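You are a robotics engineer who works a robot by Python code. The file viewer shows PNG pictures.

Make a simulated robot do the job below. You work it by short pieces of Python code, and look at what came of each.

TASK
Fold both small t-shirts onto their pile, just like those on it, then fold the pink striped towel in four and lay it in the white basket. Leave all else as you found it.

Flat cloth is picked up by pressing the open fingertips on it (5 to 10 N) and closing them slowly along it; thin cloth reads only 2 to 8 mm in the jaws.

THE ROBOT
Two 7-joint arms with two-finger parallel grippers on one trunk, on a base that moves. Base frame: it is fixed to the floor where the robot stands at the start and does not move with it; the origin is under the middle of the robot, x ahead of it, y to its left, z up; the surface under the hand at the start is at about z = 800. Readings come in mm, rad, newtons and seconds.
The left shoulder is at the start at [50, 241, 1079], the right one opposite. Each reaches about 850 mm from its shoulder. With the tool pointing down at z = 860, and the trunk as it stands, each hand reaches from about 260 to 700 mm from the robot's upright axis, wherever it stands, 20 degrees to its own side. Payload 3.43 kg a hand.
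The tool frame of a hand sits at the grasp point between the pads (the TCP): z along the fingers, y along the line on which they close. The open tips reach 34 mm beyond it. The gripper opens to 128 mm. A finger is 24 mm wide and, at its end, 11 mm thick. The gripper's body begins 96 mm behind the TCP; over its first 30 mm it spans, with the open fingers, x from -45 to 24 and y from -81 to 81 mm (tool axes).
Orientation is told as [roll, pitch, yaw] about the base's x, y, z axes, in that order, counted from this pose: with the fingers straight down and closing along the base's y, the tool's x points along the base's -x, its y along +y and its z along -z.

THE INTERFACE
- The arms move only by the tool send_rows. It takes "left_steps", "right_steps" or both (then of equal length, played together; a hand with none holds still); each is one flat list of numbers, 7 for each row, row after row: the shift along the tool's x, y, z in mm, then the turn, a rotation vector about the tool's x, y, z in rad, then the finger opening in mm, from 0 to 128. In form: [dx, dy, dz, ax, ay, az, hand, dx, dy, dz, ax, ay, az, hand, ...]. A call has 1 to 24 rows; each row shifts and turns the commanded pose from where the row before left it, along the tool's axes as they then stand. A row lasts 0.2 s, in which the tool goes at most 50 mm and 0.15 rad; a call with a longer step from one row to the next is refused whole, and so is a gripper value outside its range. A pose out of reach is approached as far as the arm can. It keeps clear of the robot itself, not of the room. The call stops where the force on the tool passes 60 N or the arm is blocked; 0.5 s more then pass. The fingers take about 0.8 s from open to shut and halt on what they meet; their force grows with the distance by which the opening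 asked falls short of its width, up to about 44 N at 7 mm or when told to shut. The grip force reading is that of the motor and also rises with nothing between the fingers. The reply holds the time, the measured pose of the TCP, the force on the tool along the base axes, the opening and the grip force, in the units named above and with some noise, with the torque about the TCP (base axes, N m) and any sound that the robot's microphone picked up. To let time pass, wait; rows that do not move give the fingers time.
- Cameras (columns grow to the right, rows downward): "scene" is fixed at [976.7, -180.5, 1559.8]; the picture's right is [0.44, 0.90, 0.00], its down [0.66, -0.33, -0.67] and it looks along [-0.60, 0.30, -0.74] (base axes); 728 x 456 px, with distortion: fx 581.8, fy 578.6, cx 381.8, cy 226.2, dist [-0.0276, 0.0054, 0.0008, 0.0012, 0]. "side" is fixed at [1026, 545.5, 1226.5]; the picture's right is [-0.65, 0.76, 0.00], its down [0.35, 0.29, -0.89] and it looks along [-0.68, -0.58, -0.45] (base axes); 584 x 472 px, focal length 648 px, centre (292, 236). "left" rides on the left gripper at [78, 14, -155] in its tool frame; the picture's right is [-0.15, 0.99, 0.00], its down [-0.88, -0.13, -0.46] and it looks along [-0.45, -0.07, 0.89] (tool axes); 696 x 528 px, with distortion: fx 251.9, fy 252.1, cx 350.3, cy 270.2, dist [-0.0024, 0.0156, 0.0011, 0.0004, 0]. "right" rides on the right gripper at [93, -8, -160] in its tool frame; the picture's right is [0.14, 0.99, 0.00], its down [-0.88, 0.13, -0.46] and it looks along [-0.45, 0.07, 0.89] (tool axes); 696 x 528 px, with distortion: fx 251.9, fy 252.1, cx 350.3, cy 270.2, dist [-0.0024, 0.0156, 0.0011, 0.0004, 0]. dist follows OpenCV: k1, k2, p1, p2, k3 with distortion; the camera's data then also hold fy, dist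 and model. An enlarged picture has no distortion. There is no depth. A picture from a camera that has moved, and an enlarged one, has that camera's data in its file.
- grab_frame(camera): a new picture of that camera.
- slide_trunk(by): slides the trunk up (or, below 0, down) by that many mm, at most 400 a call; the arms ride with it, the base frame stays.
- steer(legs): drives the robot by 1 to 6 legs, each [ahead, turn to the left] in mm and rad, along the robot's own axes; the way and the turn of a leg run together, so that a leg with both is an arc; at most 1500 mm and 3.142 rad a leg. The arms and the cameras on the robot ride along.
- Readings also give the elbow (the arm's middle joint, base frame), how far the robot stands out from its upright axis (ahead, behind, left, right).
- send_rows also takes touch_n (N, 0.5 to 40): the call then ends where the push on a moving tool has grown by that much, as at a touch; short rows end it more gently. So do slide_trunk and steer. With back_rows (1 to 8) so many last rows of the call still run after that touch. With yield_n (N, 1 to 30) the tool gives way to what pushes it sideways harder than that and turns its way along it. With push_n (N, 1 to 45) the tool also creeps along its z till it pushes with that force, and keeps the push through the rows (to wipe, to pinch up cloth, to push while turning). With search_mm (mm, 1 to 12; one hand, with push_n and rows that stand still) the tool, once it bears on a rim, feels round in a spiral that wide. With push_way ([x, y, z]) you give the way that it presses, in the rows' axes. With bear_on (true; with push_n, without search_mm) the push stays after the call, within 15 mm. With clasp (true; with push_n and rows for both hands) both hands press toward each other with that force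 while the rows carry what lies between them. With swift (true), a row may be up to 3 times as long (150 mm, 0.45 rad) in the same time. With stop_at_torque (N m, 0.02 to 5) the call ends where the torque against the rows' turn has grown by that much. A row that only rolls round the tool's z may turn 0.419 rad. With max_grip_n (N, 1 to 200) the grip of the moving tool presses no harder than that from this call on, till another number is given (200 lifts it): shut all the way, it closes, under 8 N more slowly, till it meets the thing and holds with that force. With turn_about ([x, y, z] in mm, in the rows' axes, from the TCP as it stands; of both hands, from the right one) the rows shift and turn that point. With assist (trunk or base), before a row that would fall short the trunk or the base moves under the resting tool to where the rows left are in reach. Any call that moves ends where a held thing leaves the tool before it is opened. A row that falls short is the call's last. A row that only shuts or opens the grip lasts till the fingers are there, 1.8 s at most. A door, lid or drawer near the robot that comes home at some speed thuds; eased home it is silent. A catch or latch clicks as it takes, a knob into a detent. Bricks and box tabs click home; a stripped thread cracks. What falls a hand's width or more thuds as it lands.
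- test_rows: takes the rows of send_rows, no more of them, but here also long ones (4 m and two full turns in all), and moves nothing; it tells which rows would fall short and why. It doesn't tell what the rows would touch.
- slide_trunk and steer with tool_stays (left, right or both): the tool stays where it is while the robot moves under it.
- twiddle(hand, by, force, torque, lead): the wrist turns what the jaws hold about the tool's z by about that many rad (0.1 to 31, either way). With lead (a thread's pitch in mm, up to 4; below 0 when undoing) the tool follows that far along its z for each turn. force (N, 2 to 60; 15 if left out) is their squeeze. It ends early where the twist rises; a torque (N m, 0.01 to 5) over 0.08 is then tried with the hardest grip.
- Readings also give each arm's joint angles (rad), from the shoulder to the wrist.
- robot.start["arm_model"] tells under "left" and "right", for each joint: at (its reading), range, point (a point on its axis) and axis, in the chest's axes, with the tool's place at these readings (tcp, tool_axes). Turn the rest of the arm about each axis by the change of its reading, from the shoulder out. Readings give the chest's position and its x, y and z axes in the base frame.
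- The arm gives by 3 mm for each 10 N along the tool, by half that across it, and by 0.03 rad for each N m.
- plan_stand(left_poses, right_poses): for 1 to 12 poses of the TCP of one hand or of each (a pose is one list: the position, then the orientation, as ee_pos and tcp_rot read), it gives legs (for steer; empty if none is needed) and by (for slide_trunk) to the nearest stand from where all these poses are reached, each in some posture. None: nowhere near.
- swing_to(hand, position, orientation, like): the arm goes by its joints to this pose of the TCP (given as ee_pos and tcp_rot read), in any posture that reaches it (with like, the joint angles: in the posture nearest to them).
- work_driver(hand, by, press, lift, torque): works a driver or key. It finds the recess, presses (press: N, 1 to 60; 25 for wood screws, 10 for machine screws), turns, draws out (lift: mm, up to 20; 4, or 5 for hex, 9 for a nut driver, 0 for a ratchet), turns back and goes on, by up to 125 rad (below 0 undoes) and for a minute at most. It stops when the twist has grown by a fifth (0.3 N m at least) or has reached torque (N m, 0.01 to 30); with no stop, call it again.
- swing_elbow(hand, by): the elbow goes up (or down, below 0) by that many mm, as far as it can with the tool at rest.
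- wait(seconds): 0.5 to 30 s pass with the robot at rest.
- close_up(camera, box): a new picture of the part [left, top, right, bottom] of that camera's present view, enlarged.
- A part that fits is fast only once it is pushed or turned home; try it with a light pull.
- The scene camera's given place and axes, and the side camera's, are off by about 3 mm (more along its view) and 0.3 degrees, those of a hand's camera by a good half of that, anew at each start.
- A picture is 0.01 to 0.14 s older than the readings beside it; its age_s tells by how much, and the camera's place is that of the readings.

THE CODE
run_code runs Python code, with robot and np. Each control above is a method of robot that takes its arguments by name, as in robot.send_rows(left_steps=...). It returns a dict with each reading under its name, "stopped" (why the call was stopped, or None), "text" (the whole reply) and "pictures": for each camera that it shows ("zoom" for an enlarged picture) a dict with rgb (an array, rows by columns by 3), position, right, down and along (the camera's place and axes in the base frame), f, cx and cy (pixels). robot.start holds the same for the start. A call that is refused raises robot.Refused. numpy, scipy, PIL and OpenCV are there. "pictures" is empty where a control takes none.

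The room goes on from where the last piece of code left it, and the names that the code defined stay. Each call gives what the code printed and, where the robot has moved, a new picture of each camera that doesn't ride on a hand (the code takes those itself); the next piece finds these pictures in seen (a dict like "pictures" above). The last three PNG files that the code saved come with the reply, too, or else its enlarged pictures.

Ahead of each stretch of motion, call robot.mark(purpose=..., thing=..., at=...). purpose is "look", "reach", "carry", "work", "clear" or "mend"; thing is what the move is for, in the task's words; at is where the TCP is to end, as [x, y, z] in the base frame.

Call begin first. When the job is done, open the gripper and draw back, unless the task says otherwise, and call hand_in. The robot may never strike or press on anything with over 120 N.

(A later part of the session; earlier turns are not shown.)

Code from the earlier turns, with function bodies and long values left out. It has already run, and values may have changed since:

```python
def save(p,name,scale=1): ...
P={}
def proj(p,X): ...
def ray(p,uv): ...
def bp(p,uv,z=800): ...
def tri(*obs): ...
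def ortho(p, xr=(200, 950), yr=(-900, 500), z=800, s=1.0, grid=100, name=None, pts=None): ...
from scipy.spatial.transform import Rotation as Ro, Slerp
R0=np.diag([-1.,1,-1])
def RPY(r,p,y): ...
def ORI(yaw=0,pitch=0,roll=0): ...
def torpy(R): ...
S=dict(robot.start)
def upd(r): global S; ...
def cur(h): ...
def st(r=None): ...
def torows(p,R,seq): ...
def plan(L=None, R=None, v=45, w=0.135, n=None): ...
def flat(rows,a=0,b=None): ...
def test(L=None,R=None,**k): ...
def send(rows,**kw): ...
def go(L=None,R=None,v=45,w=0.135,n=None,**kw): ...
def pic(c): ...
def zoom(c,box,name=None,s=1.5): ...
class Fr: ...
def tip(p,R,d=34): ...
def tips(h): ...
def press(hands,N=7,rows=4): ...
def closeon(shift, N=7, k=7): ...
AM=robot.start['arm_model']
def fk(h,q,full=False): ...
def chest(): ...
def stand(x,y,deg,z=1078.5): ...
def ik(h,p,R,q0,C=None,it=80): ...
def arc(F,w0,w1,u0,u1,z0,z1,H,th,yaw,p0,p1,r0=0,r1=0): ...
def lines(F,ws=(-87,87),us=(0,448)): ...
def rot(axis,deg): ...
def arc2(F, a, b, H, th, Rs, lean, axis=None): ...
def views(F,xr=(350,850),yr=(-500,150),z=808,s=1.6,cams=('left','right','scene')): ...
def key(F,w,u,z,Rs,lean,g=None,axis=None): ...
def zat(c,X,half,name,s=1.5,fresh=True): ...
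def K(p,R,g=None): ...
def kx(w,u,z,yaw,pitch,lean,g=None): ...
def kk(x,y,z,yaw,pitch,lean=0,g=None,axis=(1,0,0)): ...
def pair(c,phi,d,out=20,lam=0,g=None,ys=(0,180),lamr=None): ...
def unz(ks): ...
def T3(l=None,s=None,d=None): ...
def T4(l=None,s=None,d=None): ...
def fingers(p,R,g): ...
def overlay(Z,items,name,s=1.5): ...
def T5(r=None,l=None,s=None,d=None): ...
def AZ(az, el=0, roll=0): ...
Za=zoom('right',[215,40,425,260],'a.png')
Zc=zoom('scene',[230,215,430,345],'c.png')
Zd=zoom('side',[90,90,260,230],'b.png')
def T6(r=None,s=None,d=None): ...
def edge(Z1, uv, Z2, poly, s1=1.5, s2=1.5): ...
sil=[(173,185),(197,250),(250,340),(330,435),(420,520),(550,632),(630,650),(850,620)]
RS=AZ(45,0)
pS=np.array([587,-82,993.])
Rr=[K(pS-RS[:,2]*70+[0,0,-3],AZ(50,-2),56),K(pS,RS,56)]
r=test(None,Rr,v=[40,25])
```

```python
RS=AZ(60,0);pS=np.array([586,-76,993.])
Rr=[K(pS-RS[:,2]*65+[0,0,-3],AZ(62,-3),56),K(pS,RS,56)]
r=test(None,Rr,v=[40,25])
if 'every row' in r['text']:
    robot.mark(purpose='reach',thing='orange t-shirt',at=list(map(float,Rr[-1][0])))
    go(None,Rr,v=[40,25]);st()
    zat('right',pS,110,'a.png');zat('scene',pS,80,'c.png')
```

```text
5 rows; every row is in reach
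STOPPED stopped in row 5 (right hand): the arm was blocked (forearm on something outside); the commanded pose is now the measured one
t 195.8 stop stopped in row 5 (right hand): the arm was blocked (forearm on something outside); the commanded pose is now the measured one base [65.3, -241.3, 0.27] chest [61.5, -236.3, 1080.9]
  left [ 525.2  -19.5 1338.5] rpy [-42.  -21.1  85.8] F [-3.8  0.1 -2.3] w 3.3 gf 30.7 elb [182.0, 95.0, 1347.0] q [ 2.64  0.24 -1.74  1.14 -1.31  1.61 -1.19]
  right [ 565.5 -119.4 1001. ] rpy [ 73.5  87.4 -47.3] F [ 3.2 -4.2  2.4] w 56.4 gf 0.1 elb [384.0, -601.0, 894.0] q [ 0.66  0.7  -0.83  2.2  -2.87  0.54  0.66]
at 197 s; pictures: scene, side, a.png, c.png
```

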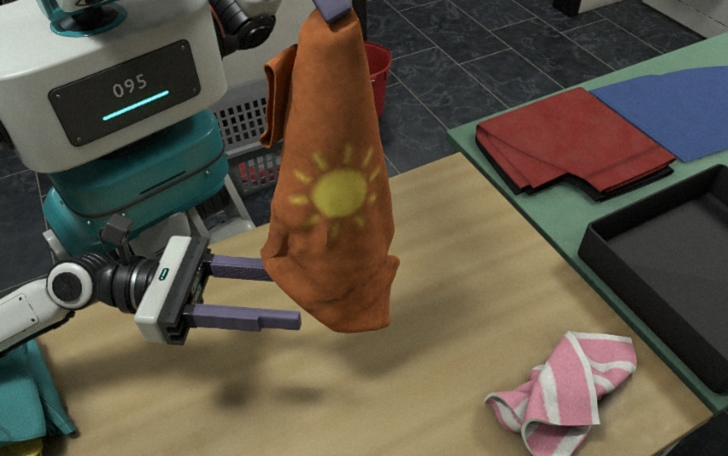

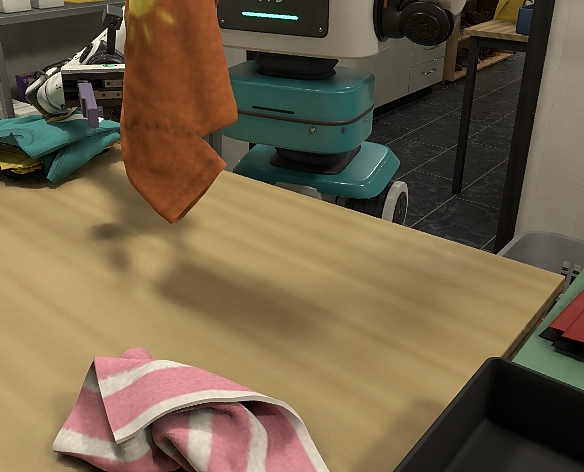

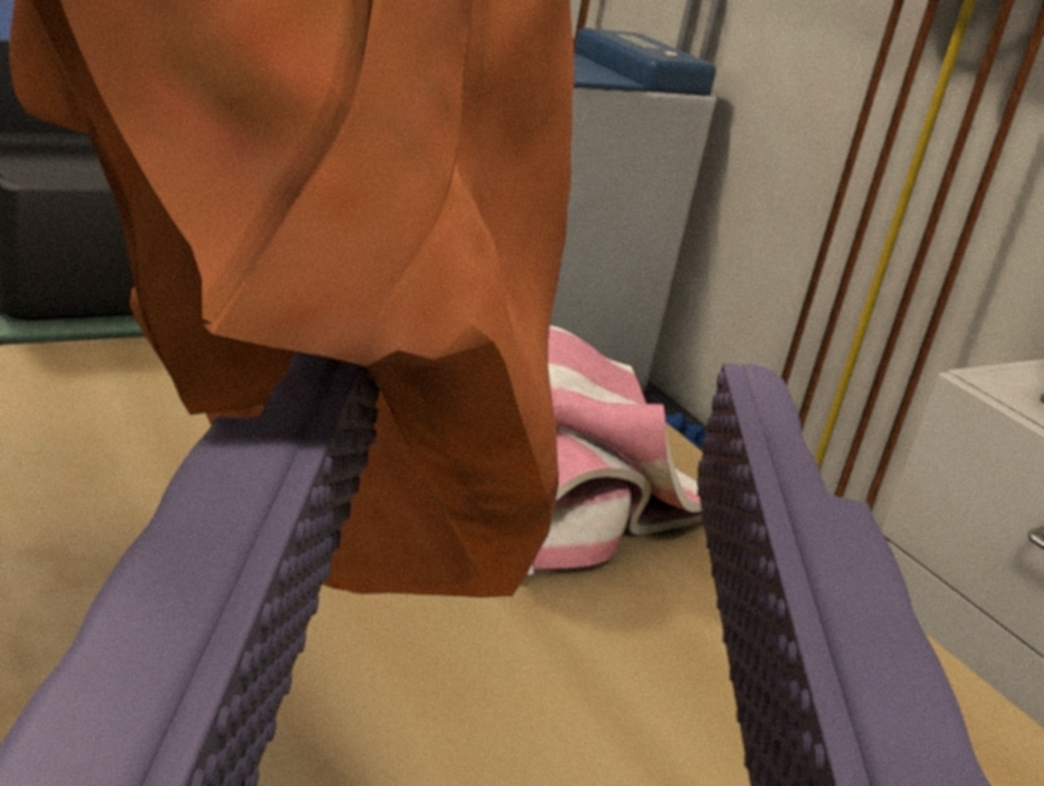

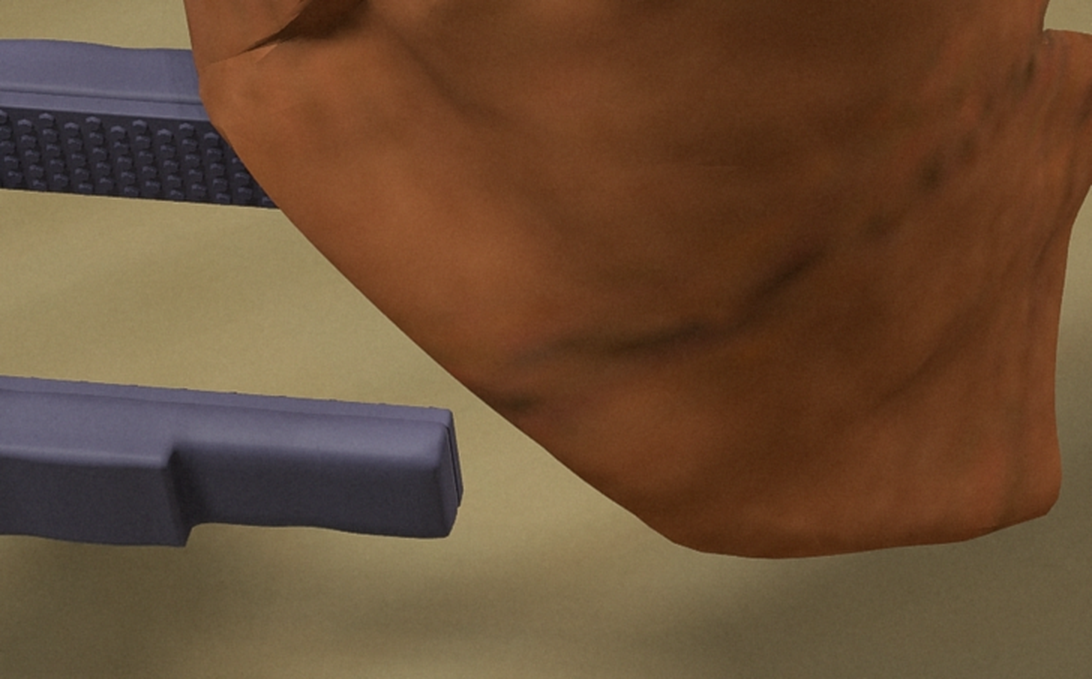

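```python
p,_=cur('right')
robot.mark(purpose='mend',thing='pile of t-shirts',at=[float(p[0]),float(p[1]),float(p[2]+90)])
upd(robot.slide_trunk(by=90));st()
zat('side',(440,-540,850),75,'b.png');zoom('scene',[0,310,200,436],'c.png');zat('right',tips('right'),110,'a.png')
```

```text
t 199.3 stop None base [65.3, -241.3, 0.27] chest [67.1, -242.4, 1173.9]
  left [ 532.7  -27.4 1429.7] rpy [-41.6 -21.6  85.7] F [-2.1  0.5 -1.8] w 3.3 gf 30.9 elb [182.0, 96.0, 1440.0] q [ 2.64  0.24 -1.74  1.14 -1.32  1.61 -1.19]
  right [ 568.3 -122.9 1088.8] rpy [ 63.1  88.5 -57.4] F [ 2.3 -1.7 -0.7] w 56.4 gf 0.1 elb [383.0, -599.0, 984.0] q [ 0.65  0.69 -0.82  2.2  -2.86  0.54  0.65]
at 202 s; pictures: scene, side, b.png, c.png, a.png
```

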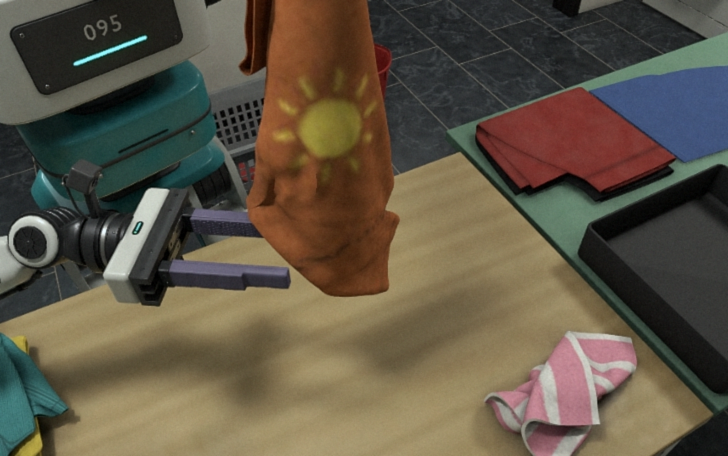

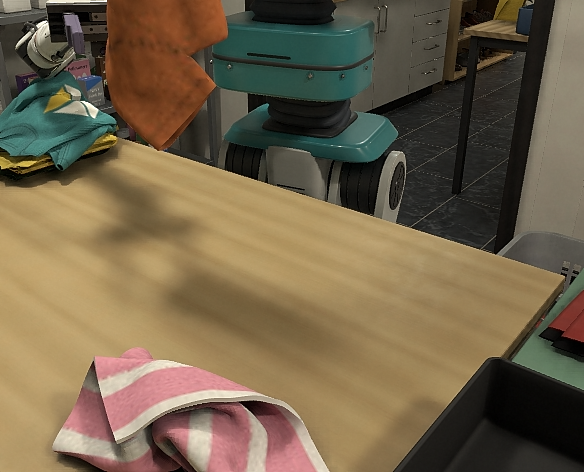

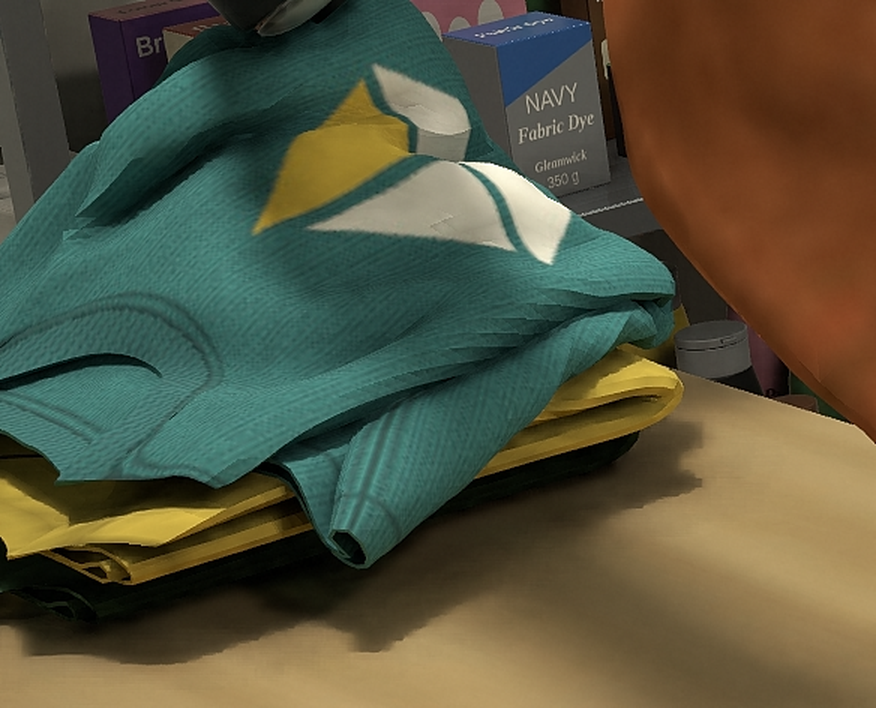

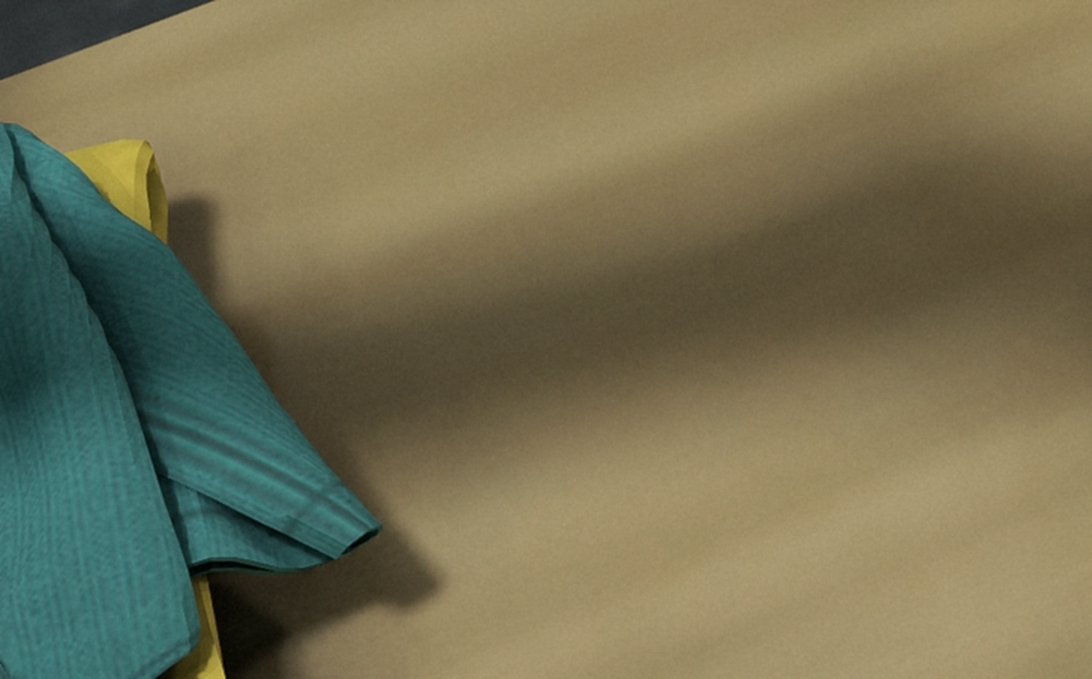

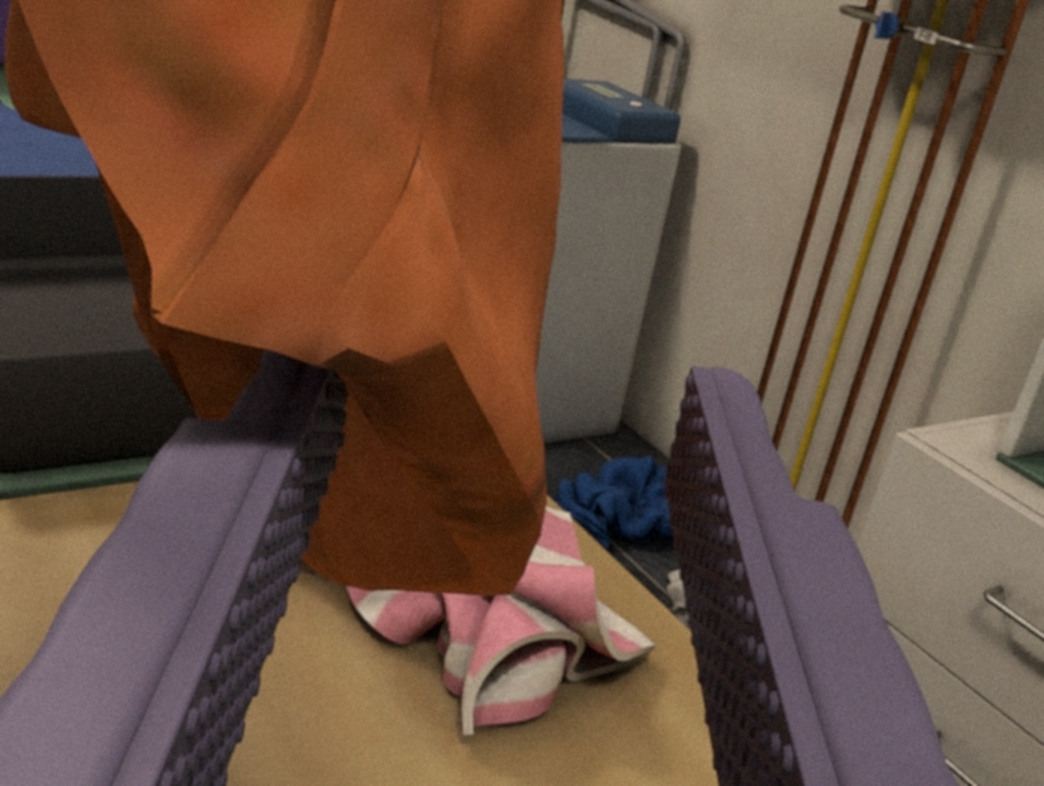

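```python
zoom('side',[0,10,130,115],'a.png');zoom('side',[0,0,240,194],'b.png');save(pic('left'),'c.png',1.7)
print(proj(P['left'],np.array([384,-599,950.])))
```

```text
[ 1.26968972e+29 -7.34889686e+29]
at 202 s; pictures: a.png, b.png, c.png
```

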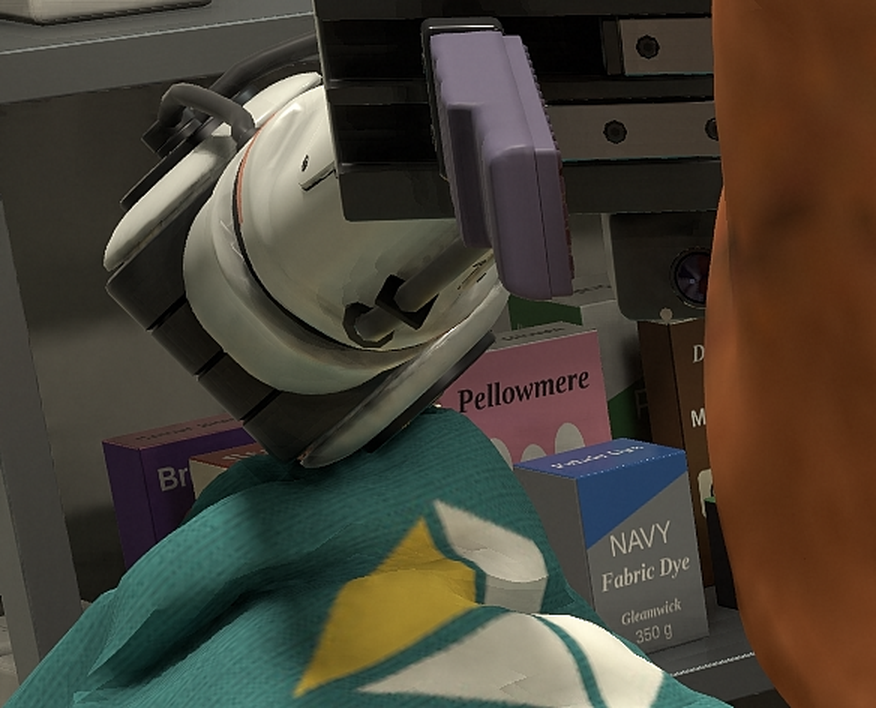

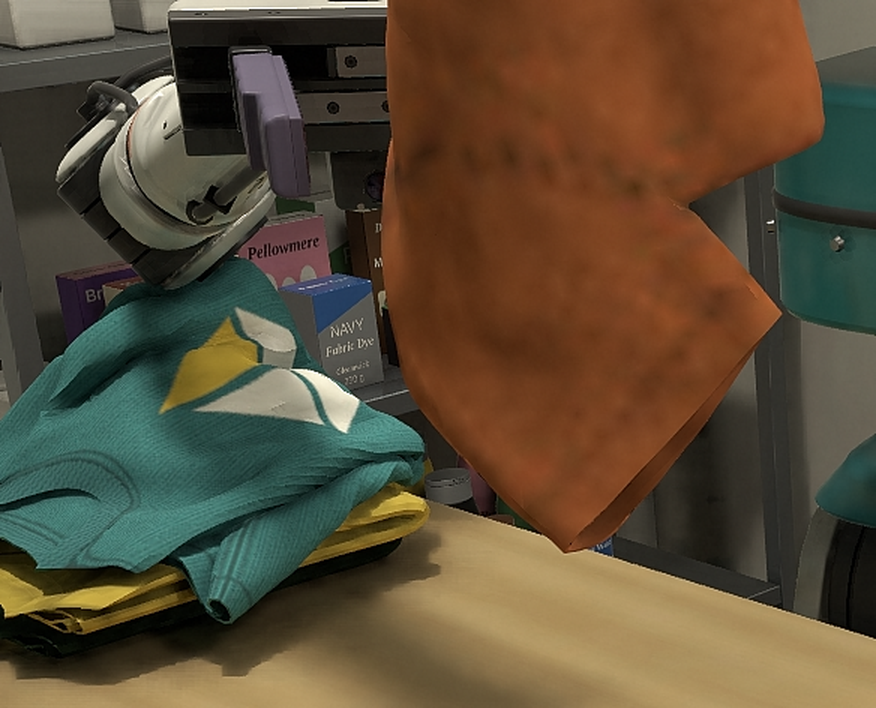

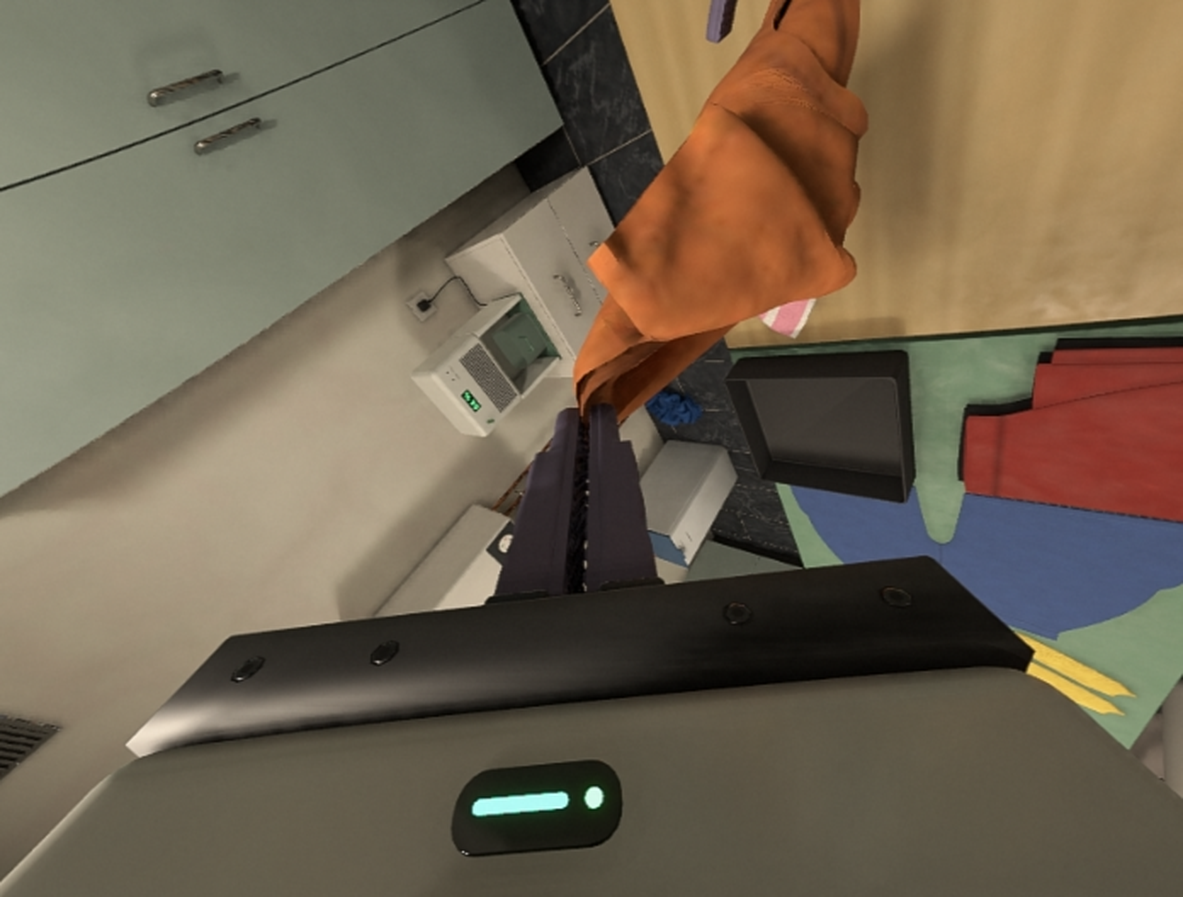

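```python
p,_=cur('right')
robot.mark(purpose='mend',thing='pile of t-shirts',at=[float(p[0]),float(p[1]),float(p[2]+30)])
upd(robot.slide_trunk(by=30));st()
zoom('side',[0,0,130,105],'a.png');zoom('side',[0,0,240,194],'b.png');
```

```text
t 203.1 stop None base [65.3, -241.3, 0.27] chest [67.1, -242.4, 1203.0]
  left [ 532.4  -27.3 1458.4] rpy [-41.6 -21.6  85.6] F [-2.7  1.7 -1.2] w 3.3 gf 31.0 elb [182.0, 96.0, 1469.0] q [ 2.64  0.24 -1.74  1.15 -1.31  1.61 -1.19]
  right [ 567.7 -123.1 1117.8] rpy [ 62.4  88.5 -58.1] F [ 1.3 -3.4 -1. ] w 56.4 gf 0.1 elb [383.0, -600.0, 1014.0] q [ 0.65  0.7  -0.83  2.2  -2.87  0.54  0.66]
at 204 s; pictures: scene, side, a.png, b.png
```

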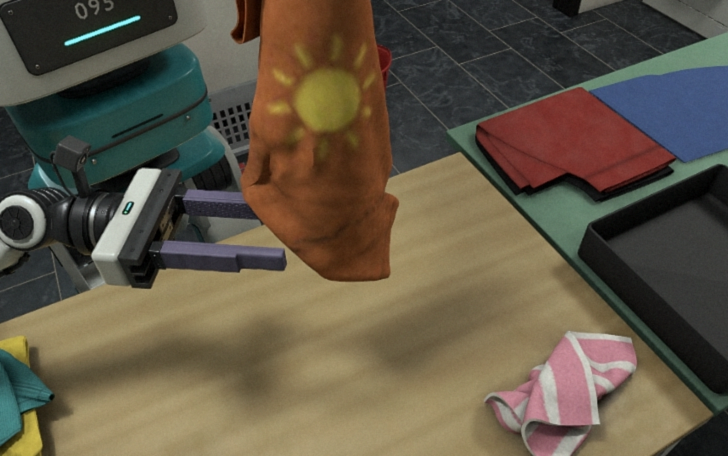

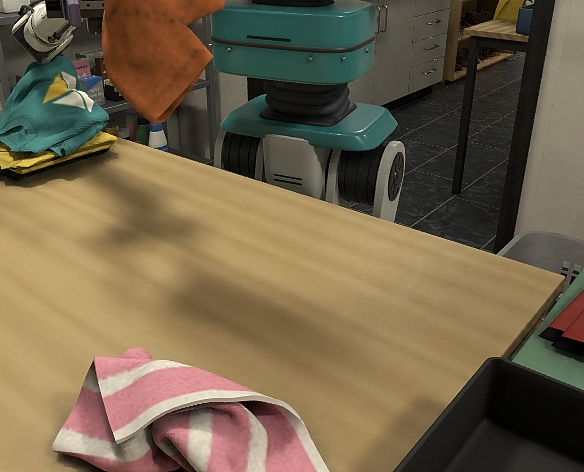

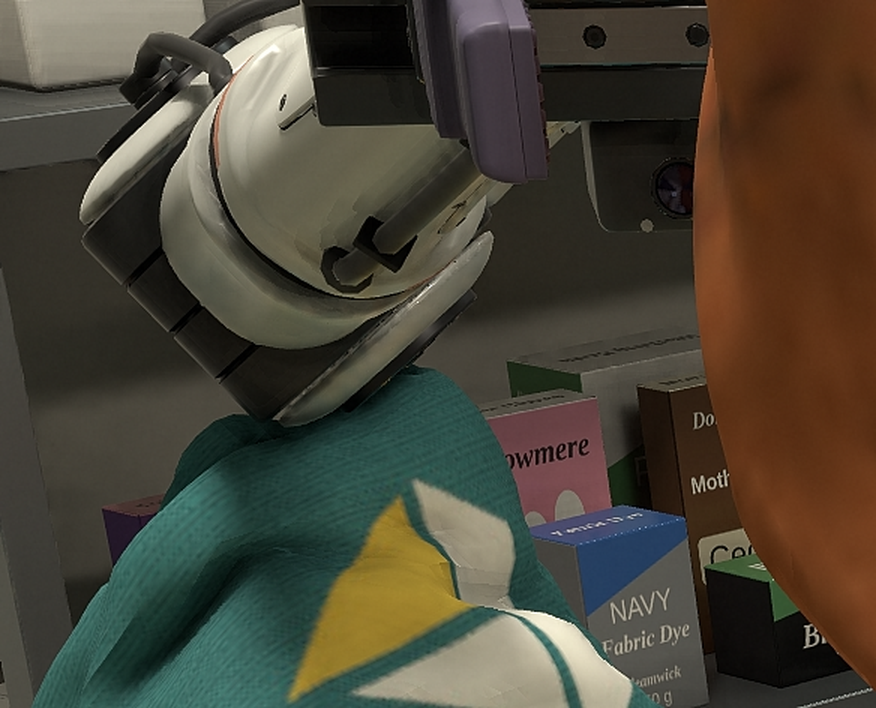

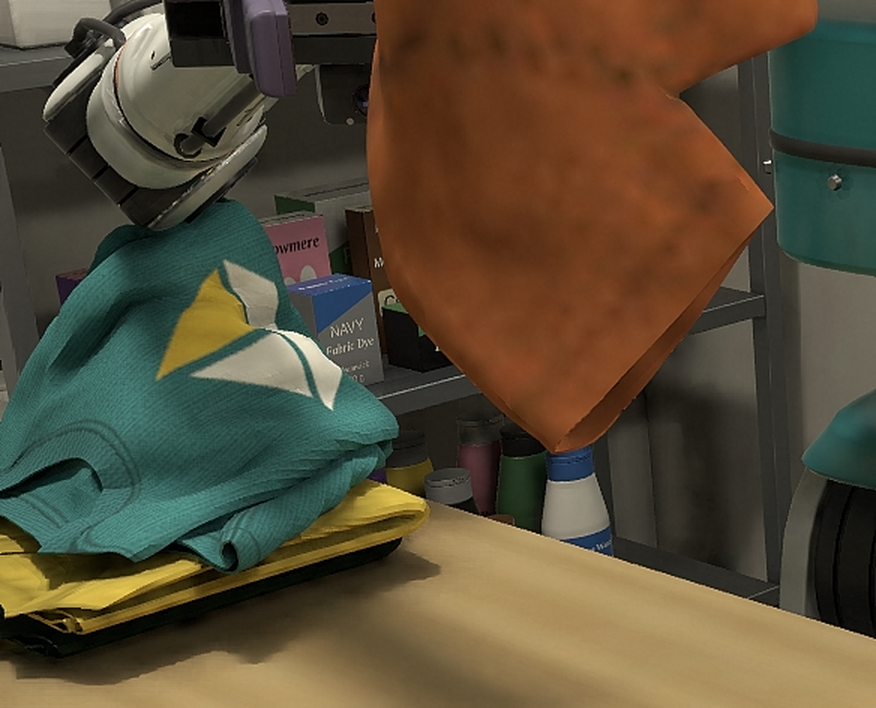

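```python
print([k for k in S.keys()][:40])
q=np.array(S['right_joint angles']);print(q,AM['right']['range'])
c,A=chest()
def FK(h,q):
    a,Q,ax,pt=fk(h,q,True);c,A=chest();return c+A@a,A@Q,(c+pt@A.T),ax@A.T
for d in (0,.15,.22,-.3,-.6):
    q2=q.copy();q2[3]+=d;a,Q,pt,ax=FK('right',q2);print(d,a.round(),Q[:,2].round(2),pt[3].round(),pt[5].round(),ax[3].round(2))
print(cur('right')[0])
```

```text
['stopped', 'text', 't', 'left_ee_pos', 'left_tcp_rot', 'left_ft_force', 'left_wrist_torque', 'left_grip_width', 'left_finger_force', 'left_joint angles', 'left_elbow', 'right_ee_pos', 'right_tcp_rot', 'right_ft_force', 'right_wrist_torque', 'right_grip_width', 'right_finger_force', 'right_joint angles', 'right_elbow', 'trunk travel left (down, up)', 'robot x, y, heading', 'stands out', 'chest position', 'chest axes', 'pictures', 'arm_model', "left joints allow a turn about the tool's z of", "right joints allow a turn about the tool's z of", 'left_mean force', 'right_mean force', 'stops so far', 'stopped in leg 1', 'the right forearm leant on something, up to 150 N', 'stopped in row 5 (right hand)', 'the right forearm leant on something, up to 131 N', 'the left hand was carried 10.0 mm aside']
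[ 0.648  0.695 -0.826  2.203 -2.866  0.539  0.658] [[-1.15192, 2.96706], [-0.40143, 2.56563], [-2.56563, 2.56563], [0.03491, 2.51327], [-2.86234, 2.86234], [-2.00713, 2.00713], [-3.00197, 3.00197]]
0 [ 567. -123. 1118.] [ 0.51  0.86 -0.01] [ 383. -600. 1014.] [ 448. -326. 1121.] [ 0.45 -0.42  0.79]
0.15 [ 502. -113. 1160.] [0.4  0.91 0.08] [ 383. -600. 1014.] [ 408. -329. 1142.] [ 0.45 -0.42  0.79]
0.22 [ 471. -113. 1179.] [0.34 0.93 0.12] [ 383. -600. 1014.] [ 389. -332. 1151.] [ 0.45 -0.42  0.79]
-0.3 [ 682. -172. 1026.] [ 0.68  0.71 -0.19] [ 383. -600. 1014.] [ 522. -339. 1072.] [ 0.45 -0.42  0.79]
-0.6 [ 770. -259.  931.] [ 0.79  0.49 -0.37] [ 383. -600. 1014.] [ 584. -376. 1017.] [ 0.45 -0.42  0.79]
[ 567.7 -123.1 1117.8]
at 204 s; pictures: none, as the robot has not moved
```

```python
def rpy_of(R): return Ro.from_matrix(R@R0.T).as_euler('xyz')
def notes(r):
    for ln in r['text'].split('\n'):
        if not any(ln.startswith(s) for s in('t:','left_','right_','trunk travel','robot x','stands out','chest ')): print('  !',ln[:250])
def jmove(h,q2):
    a,Q,pt,ax=FK(h,q2)
    r=upd(robot.swing_to(hand=h,position=[float(v) for v in a],orientation=[float(v) for v in rpy_of(Q)],like=[float(v) for v in q2]));notes(r);return r
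q2=q.copy();q2[3]+=.25;q2[4]=-2.75
robot.mark(purpose='mend',thing='teal t-shirt',at=[float(v) for v in FK('right',q2)[0]])
jmove('right',q2);st()
zoom('side',[0,0,130,105],'a.png');zoom('side',[0,0,240,194],'b.png');
```

```text
! stops so far: 2
t 205.7 stop None base [65.3, -241.3, 0.27] chest [66.9, -242.4, 1202.8]
  left [ 531.9  -27.9 1459.5] rpy [-41.6 -21.6  85.7] F [-3.   1.9 -0.8] w 3.3 gf 31.2 elb [182.0, 95.0, 1469.0] q [ 2.64  0.24 -1.74  1.14 -1.31  1.61 -1.19]
  right [ 446.6 -108.2 1177.6] rpy [-166.7   84.4   87. ] F [ 4.  -1.7 -0.3] w 56.4 gf 0.1 elb [382.0, -597.0, 1011.0] q [ 0.64  0.68 -0.82  2.46 -2.74  0.55  0.64]
at 207 s; pictures: scene, side, a.png, b.png
```

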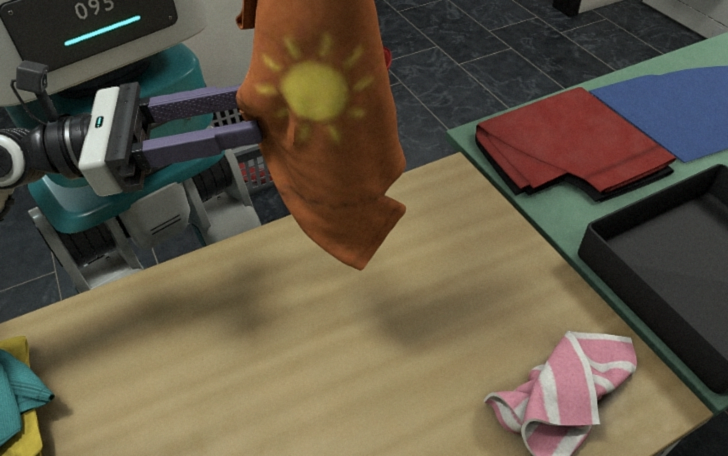

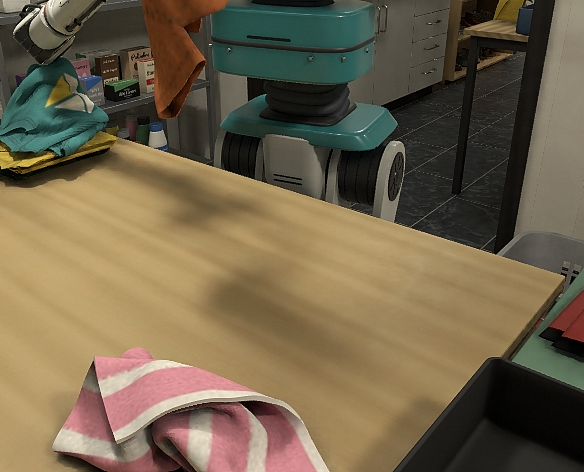

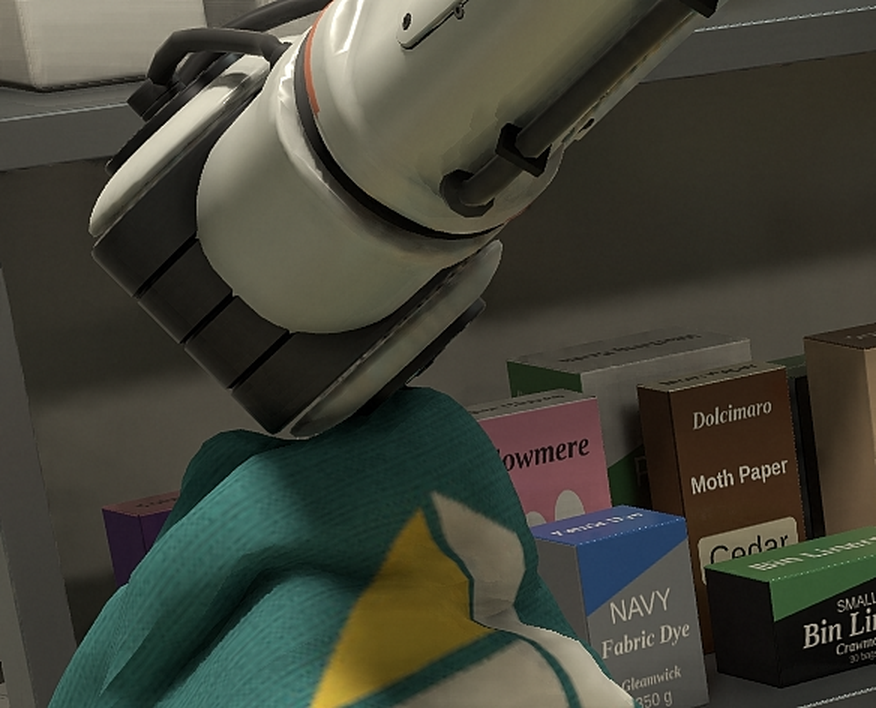

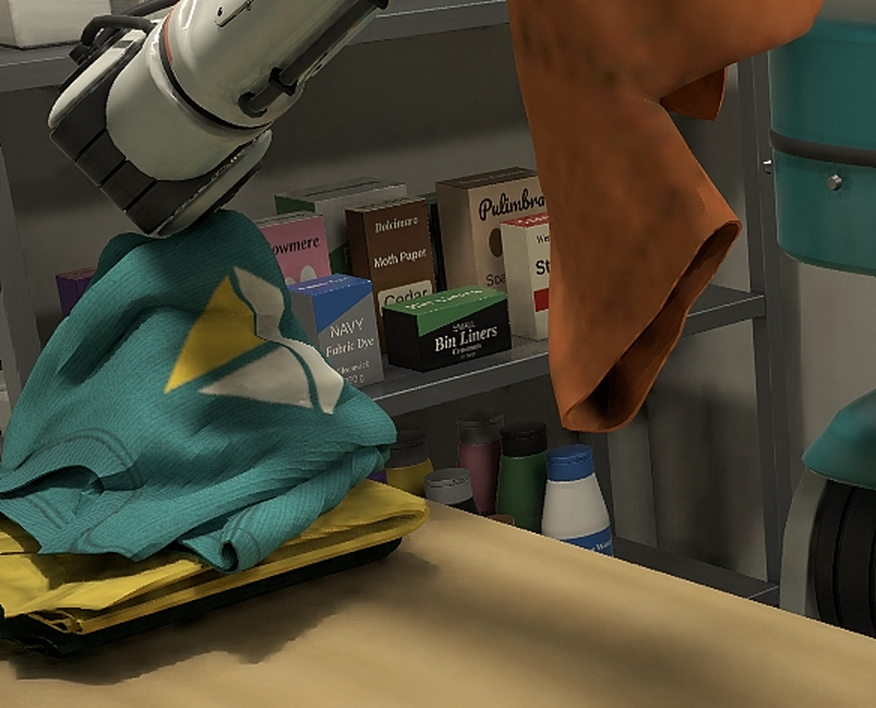

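```python
q=np.array(S['right_joint angles'])
for q3,q4,q5,q6 in [(-.82,1.5,-2.7,.55),(-.82,1.5,-2.7,-.6),(-.82,1.5,-2.2,-.6),(-.5,1.5,-2.7,-.5),(-.2,1.5,-2.7,-.5),(-.2,1.3,-2.7,0),(0,1.3,-2.7,0),(0,2.0,-2.7,0),(-.4,1.3,-2.7,-.6)]:
    q2=q.copy();q2[2:6]=q3,q4,q5,q6;a,Q,pt,ax=FK('right',q2);print((q3,q4,q5,q6),'tcp',a.round(),Q[:,2].round(2),'elb',pt[3].round(),'wr',pt[5].round(),'ax4',ax[3].round(2))
```

```text
(-0.82, 1.5, -2.7, 0.55) tcp [ 776. -281.  884.] [ 0.75  0.46 -0.47] elb [ 382. -597. 1011.] wr [ 599. -390.  997.] ax4 [ 0.46 -0.42  0.78]
(-0.82, 1.5, -2.7, -0.6) tcp [ 690. -207. 1115.] [0.39 0.77 0.5 ] elb [ 382. -597. 1011.] wr [ 599. -390.  997.] ax4 [ 0.46 -0.42  0.78]
(-0.82, 1.5, -2.2, -0.6) tcp [ 738. -251. 1128.] [0.59 0.59 0.56] elb [ 382. -597. 1011.] wr [ 599. -390.  997.] ax4 [ 0.46 -0.42  0.78]
(-0.5, 1.5, -2.7, -0.5) tcp [ 753. -306. 1224.] [0.5  0.59 0.64] elb [ 385. -601. 1016.] wr [ 635. -444. 1074.] ax4 [ 0.23 -0.64  0.73]
(-0.2, 1.5, -2.7, -0.5) tcp [ 761. -428. 1327.] [0.49 0.36 0.8 ] elb [ 385. -605. 1020.] wr [ 646. -513. 1139.] ax4 [-0.   -0.79  0.62]
(-0.2, 1.3, -2.7, 0) tcp [ 889. -492. 1167.] [0.92 0.23 0.3 ] elb [ 385. -605. 1020.] wr [ 670. -546. 1096.] ax4 [-0.   -0.79  0.62]
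(0, 1.3, -2.7, 0) tcp [ 880. -579. 1227.] [0.91 0.07 0.41] elb [ 385. -608. 1022.] wr [ 665. -596. 1130.] ax4 [-0.16 -0.85  0.51]
(0, 2.0, -2.7, 0) tcp [ 642. -403. 1446.] [0.45 0.4  0.8 ] elb [ 385. -608. 1022.] wr [ 537. -497. 1256.] ax4 [-0.16 -0.85  0.51]
(-0.4, 1.3, -2.7, -0.6) tcp [ 805. -394. 1213.] [0.59 0.45 0.67] elb [ 385. -602. 1017.] wr [ 666. -501. 1056.] ax4 [ 0.15 -0.7   0.7 ]
at 207 s; pictures: none, as the robot has not moved
```

```python
pl_,Rl_=cur('left')
L=[(pl_+[-40,140,-40],None,0)]
r=test(L,None)
if 'every row' in r['text']:
    robot.mark(purpose='mend',thing='teal t-shirt',at=[float(v) for v in L[0][0]])
    notes(go(L,None,v=35))
    q2=np.array(S['right_joint angles']);q2[2:6]=-.45,1.3,-2.7,-.6
    robot.mark(purpose='mend',thing='teal t-shirt',at=[float(v) for v in FK('right',q2)[0]])
    jmove('right',q2);st()
    zoom('side',[0,0,130,105],'a.png');zoom('side',[0,0,240,194],'b.png');
```

```text
4 rows; every row is in reach
  ! left joints allow a turn about the tool's z of: [1.745, -4.363]
  ! stops so far: 2
Traceback (most recent call last):
  File "code100", line 9, in <module>
    jmove('right',q2);st()
    ~~~~~^^^^^^^^^^^^
  File "code98", line 7, in jmove
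    r=upd(robot.swing_to(hand=h,position=[float(v) for v in a],orientation=[float(v) for v in rpy_of(Q)],like=[float(v) for v in q2]));notes(r);return r
          ~~~~~~~~~~~~~~^^^^^^^^^^^^^^^^^^^^^^^^^^^^^^^^^^^^^^^^^^^^^^^^^^^^^^^^^^^^^^^^^^^^^^^^^^^^^^^^^^^^^^^^^^^^^^^^^^^^^^^^^^^^^
Refused: it found no way there; nothing moved
at 212 s; pictures: scene, side
```

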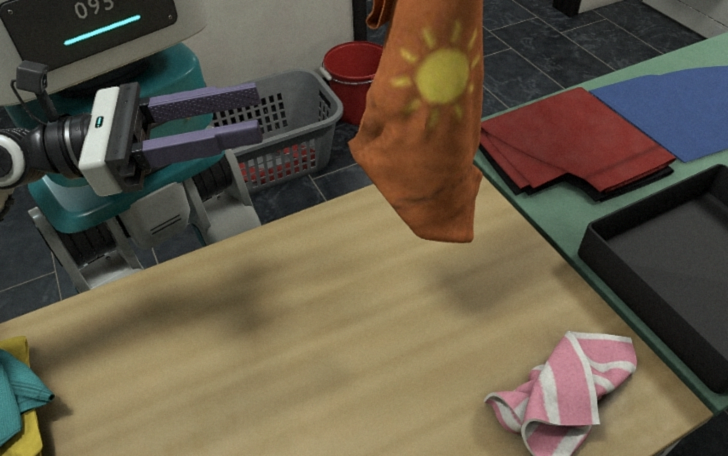

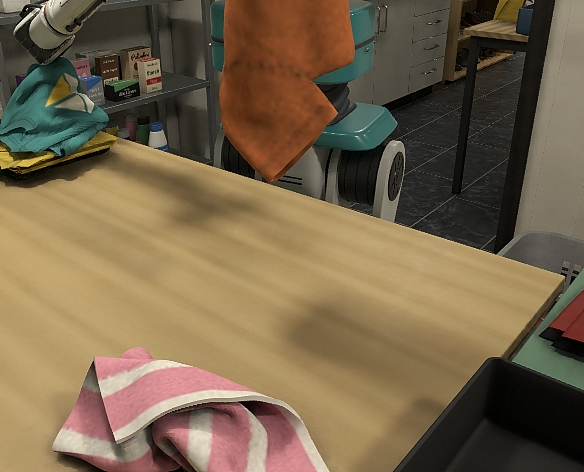

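```python
q=np.array(S['right_joint angles']);print(q)
for tgt in [(-.45,1.5,-2.7,.3),(-.6,1.8,-2.7,.4),(-.75,2.0,-2.7,.5)]:
    q2=q.copy();q2[2:6]=tgt;a,Q,pt,ax=FK('right',q2);print(tgt,a.round(),Q[:,2].round(2),pt[3].round(),pt[5].round())
    robot.mark(purpose='mend',thing='teal t-shirt',at=[float(v) for v in a])
    try: jmove('right',q2);break
    except robot.Refused as e: print('refused',e)
st()
zoom('side',[0,0,130,105],'a.png');zoom('side',[0,0,240,194],'b.png');
```

```text
[ 0.637  0.686 -0.819  2.454 -2.744  0.548  0.642]
(-0.45, 1.5, -2.7, 0.3) [ 849. -351. 1083.] [ 0.9   0.44 -0.01] [ 384. -602. 1017.] [ 638. -456. 1085.]
  ! stops so far: 2
t 214.1 stop None base [65.3, -241.3, 0.27] chest [66.9, -242.4, 1202.8]
  left [ 492.2  112.5 1419.4] rpy [-41.6 -21.6  85.7] F [-1.3 -0.2 -2.3] w 3.3 gf 30.4 elb [125.0, 209.0, 1424.0] q [ 2.64  0.68 -1.79  1.49 -1.38  1.57 -1.29]
  right [ 849.1 -350.6 1083.5] rpy [-89.5  75.4 117. ] F [ 1.1 -1.2  0.7] w 56.4 gf 0.0 elb [384.0, -602.0, 1017.0] q [ 0.64  0.69 -0.45  1.5  -2.69  0.29  0.63]
at 215 s; pictures: scene, side, a.png, b.png
```

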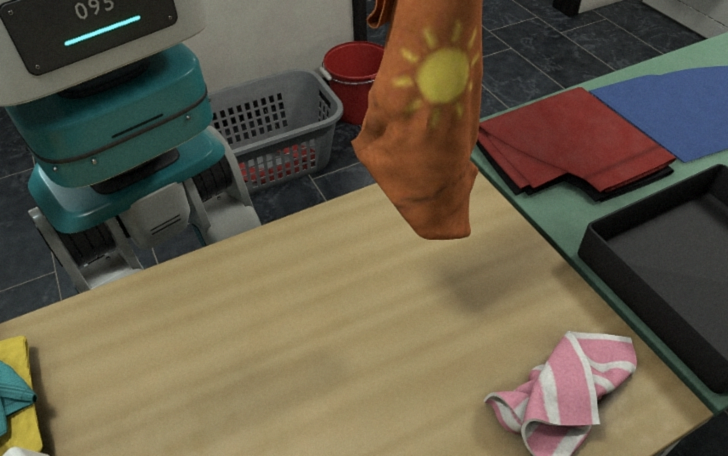

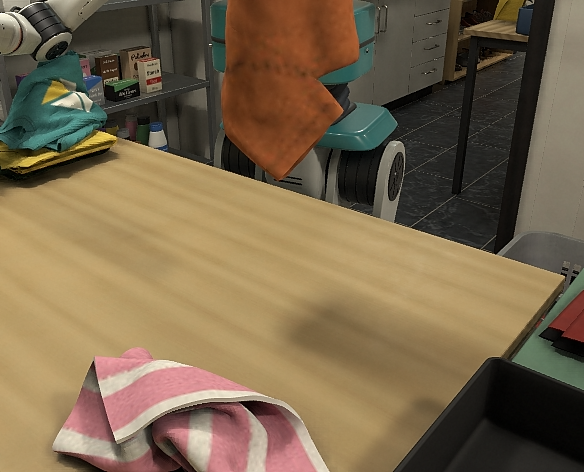

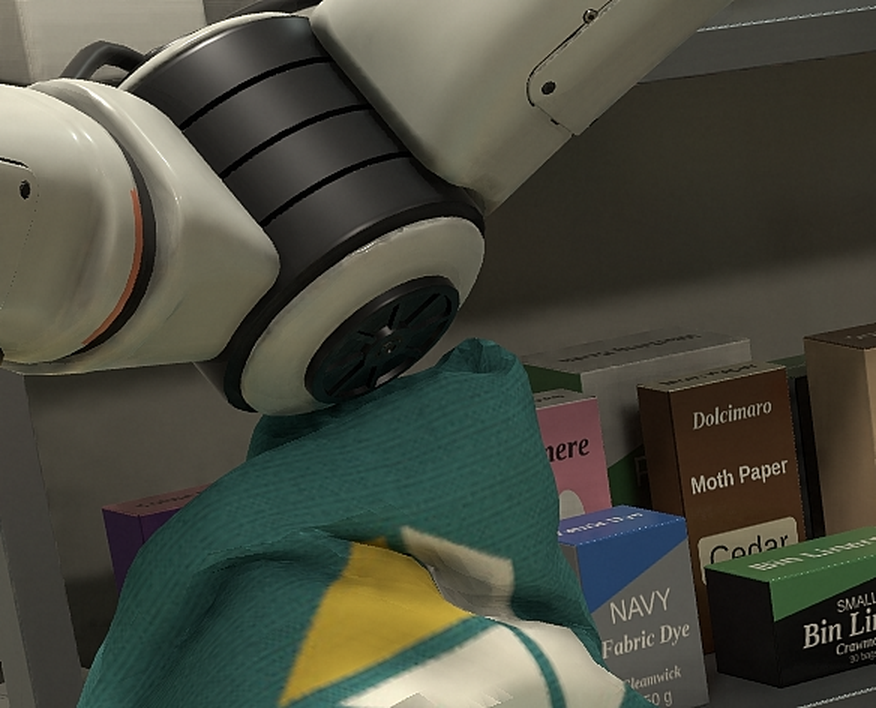

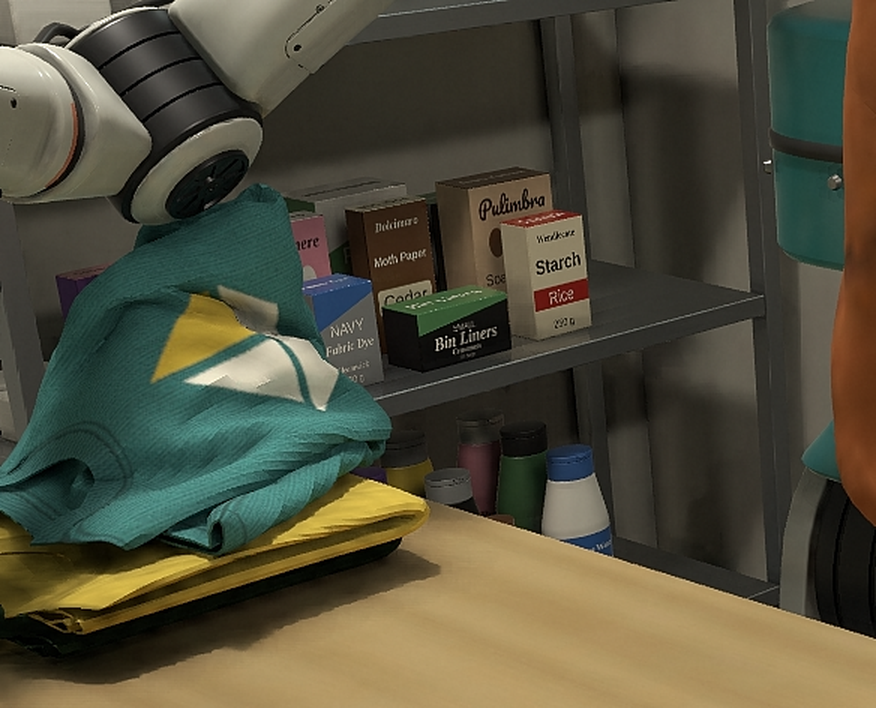

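```python
pl_,Rl_=cur('left');print(tips('left'),Rl_.round(2))
R1=rot((0,0,1),-22)@Rl_
ax=np.cross(R1[:,2],[0,0,-1.]);ax/=np.linalg.norm(ax)
R2=rot(ax,10)@R1
L=[K((305,150,1222),R1,0),K((395,88,1180),R1,0),K((485,25,1070),R1,0),K((580,-42,960),R1,0),K((660,-98,878),R2,0),K((715,-137,838),R2,0),K((720,-140,838),R2,30),K((725,-140,900),R2,40)]
r=test(L,None)
# reach of the left hand to the snag
for tp,az,el in [((410,-560,900),-100,-30),((420,-540,890),-100,-45),((400,-570,920),-110,-20)]:
    for roll in (0,180):
        Rg=AZ(az,el,roll);best=None
        for q0 in ([1.9,.2,-1.7,1.5,-1.3,1.5,0],[1.4,0,-1.5,1.3,-1.3,.8,-1.5],[1.4,0,-1.5,1.3,-1.3,.8,1.5]):
            qq,e1,e2=ik('left',tip(tp,Rg),Rg,q0)
            if best is None or e1<best[1]:best=(qq,e1,e2)
        a,Q,pt,_=FK('left',best[0]);print(tp,az,el,roll,best[0].round(2),round(best[1],1),round(best[2],2),'elb',pt[3].round(),'wr',pt[5].round())
```

```text
[ 515.40839607  120.14739686 1395.75919475] [[-0.07 -0.73  0.68]
 [-0.93  0.3   0.22]
 [-0.37 -0.62 -0.7 ]]
26 rows; every row is in reach
(410, -560, 900) -100 -30 0 [ 1.05 -0.38 -1.56  1.06 -1.3   0.71 -0.96] 0.0 0.0 elb [ 321.  -60. 1063.] wr [ 451. -330. 1035.]
(410, -560, 900) -100 -30 180 [ 1.11 -0.38 -1.64  1.06 -1.17  0.65  2.15] 0.1 0.0 elb [ 329.  -58. 1078.] wr [ 450. -330. 1035.]
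(420, -540, 890) -100 -45 0 [ 1.26 -0.38 -1.68  1.11 -1.4   0.78 -0.63] 24.6 0.06 elb [ 343.  -55. 1115.] wr [ 455. -332. 1074.]
(420, -540, 890) -100 -45 180 [ 1.25 -0.38 -1.67  1.11 -1.42  0.79  2.51] 23.6 0.06 elb [ 343.  -55. 1113.] wr [ 455. -332. 1075.]
(400, -570, 920) -110 -20 0 [ 0.98 -0.38 -1.48  0.92 -1.03  0.85 -1.36] 17.0 0.05 elb [ 313.  -64. 1049.] wr [ 477. -312. 1011.]
(400, -570, 920) -110 -20 180 [ 0.99 -0.38 -1.49  0.92 -1.03  0.85  1.78] 16.9 0.05 elb [ 313.  -64. 1049.] wr [ 477. -312. 1011.]
at 218 s; pictures: scene, side
```

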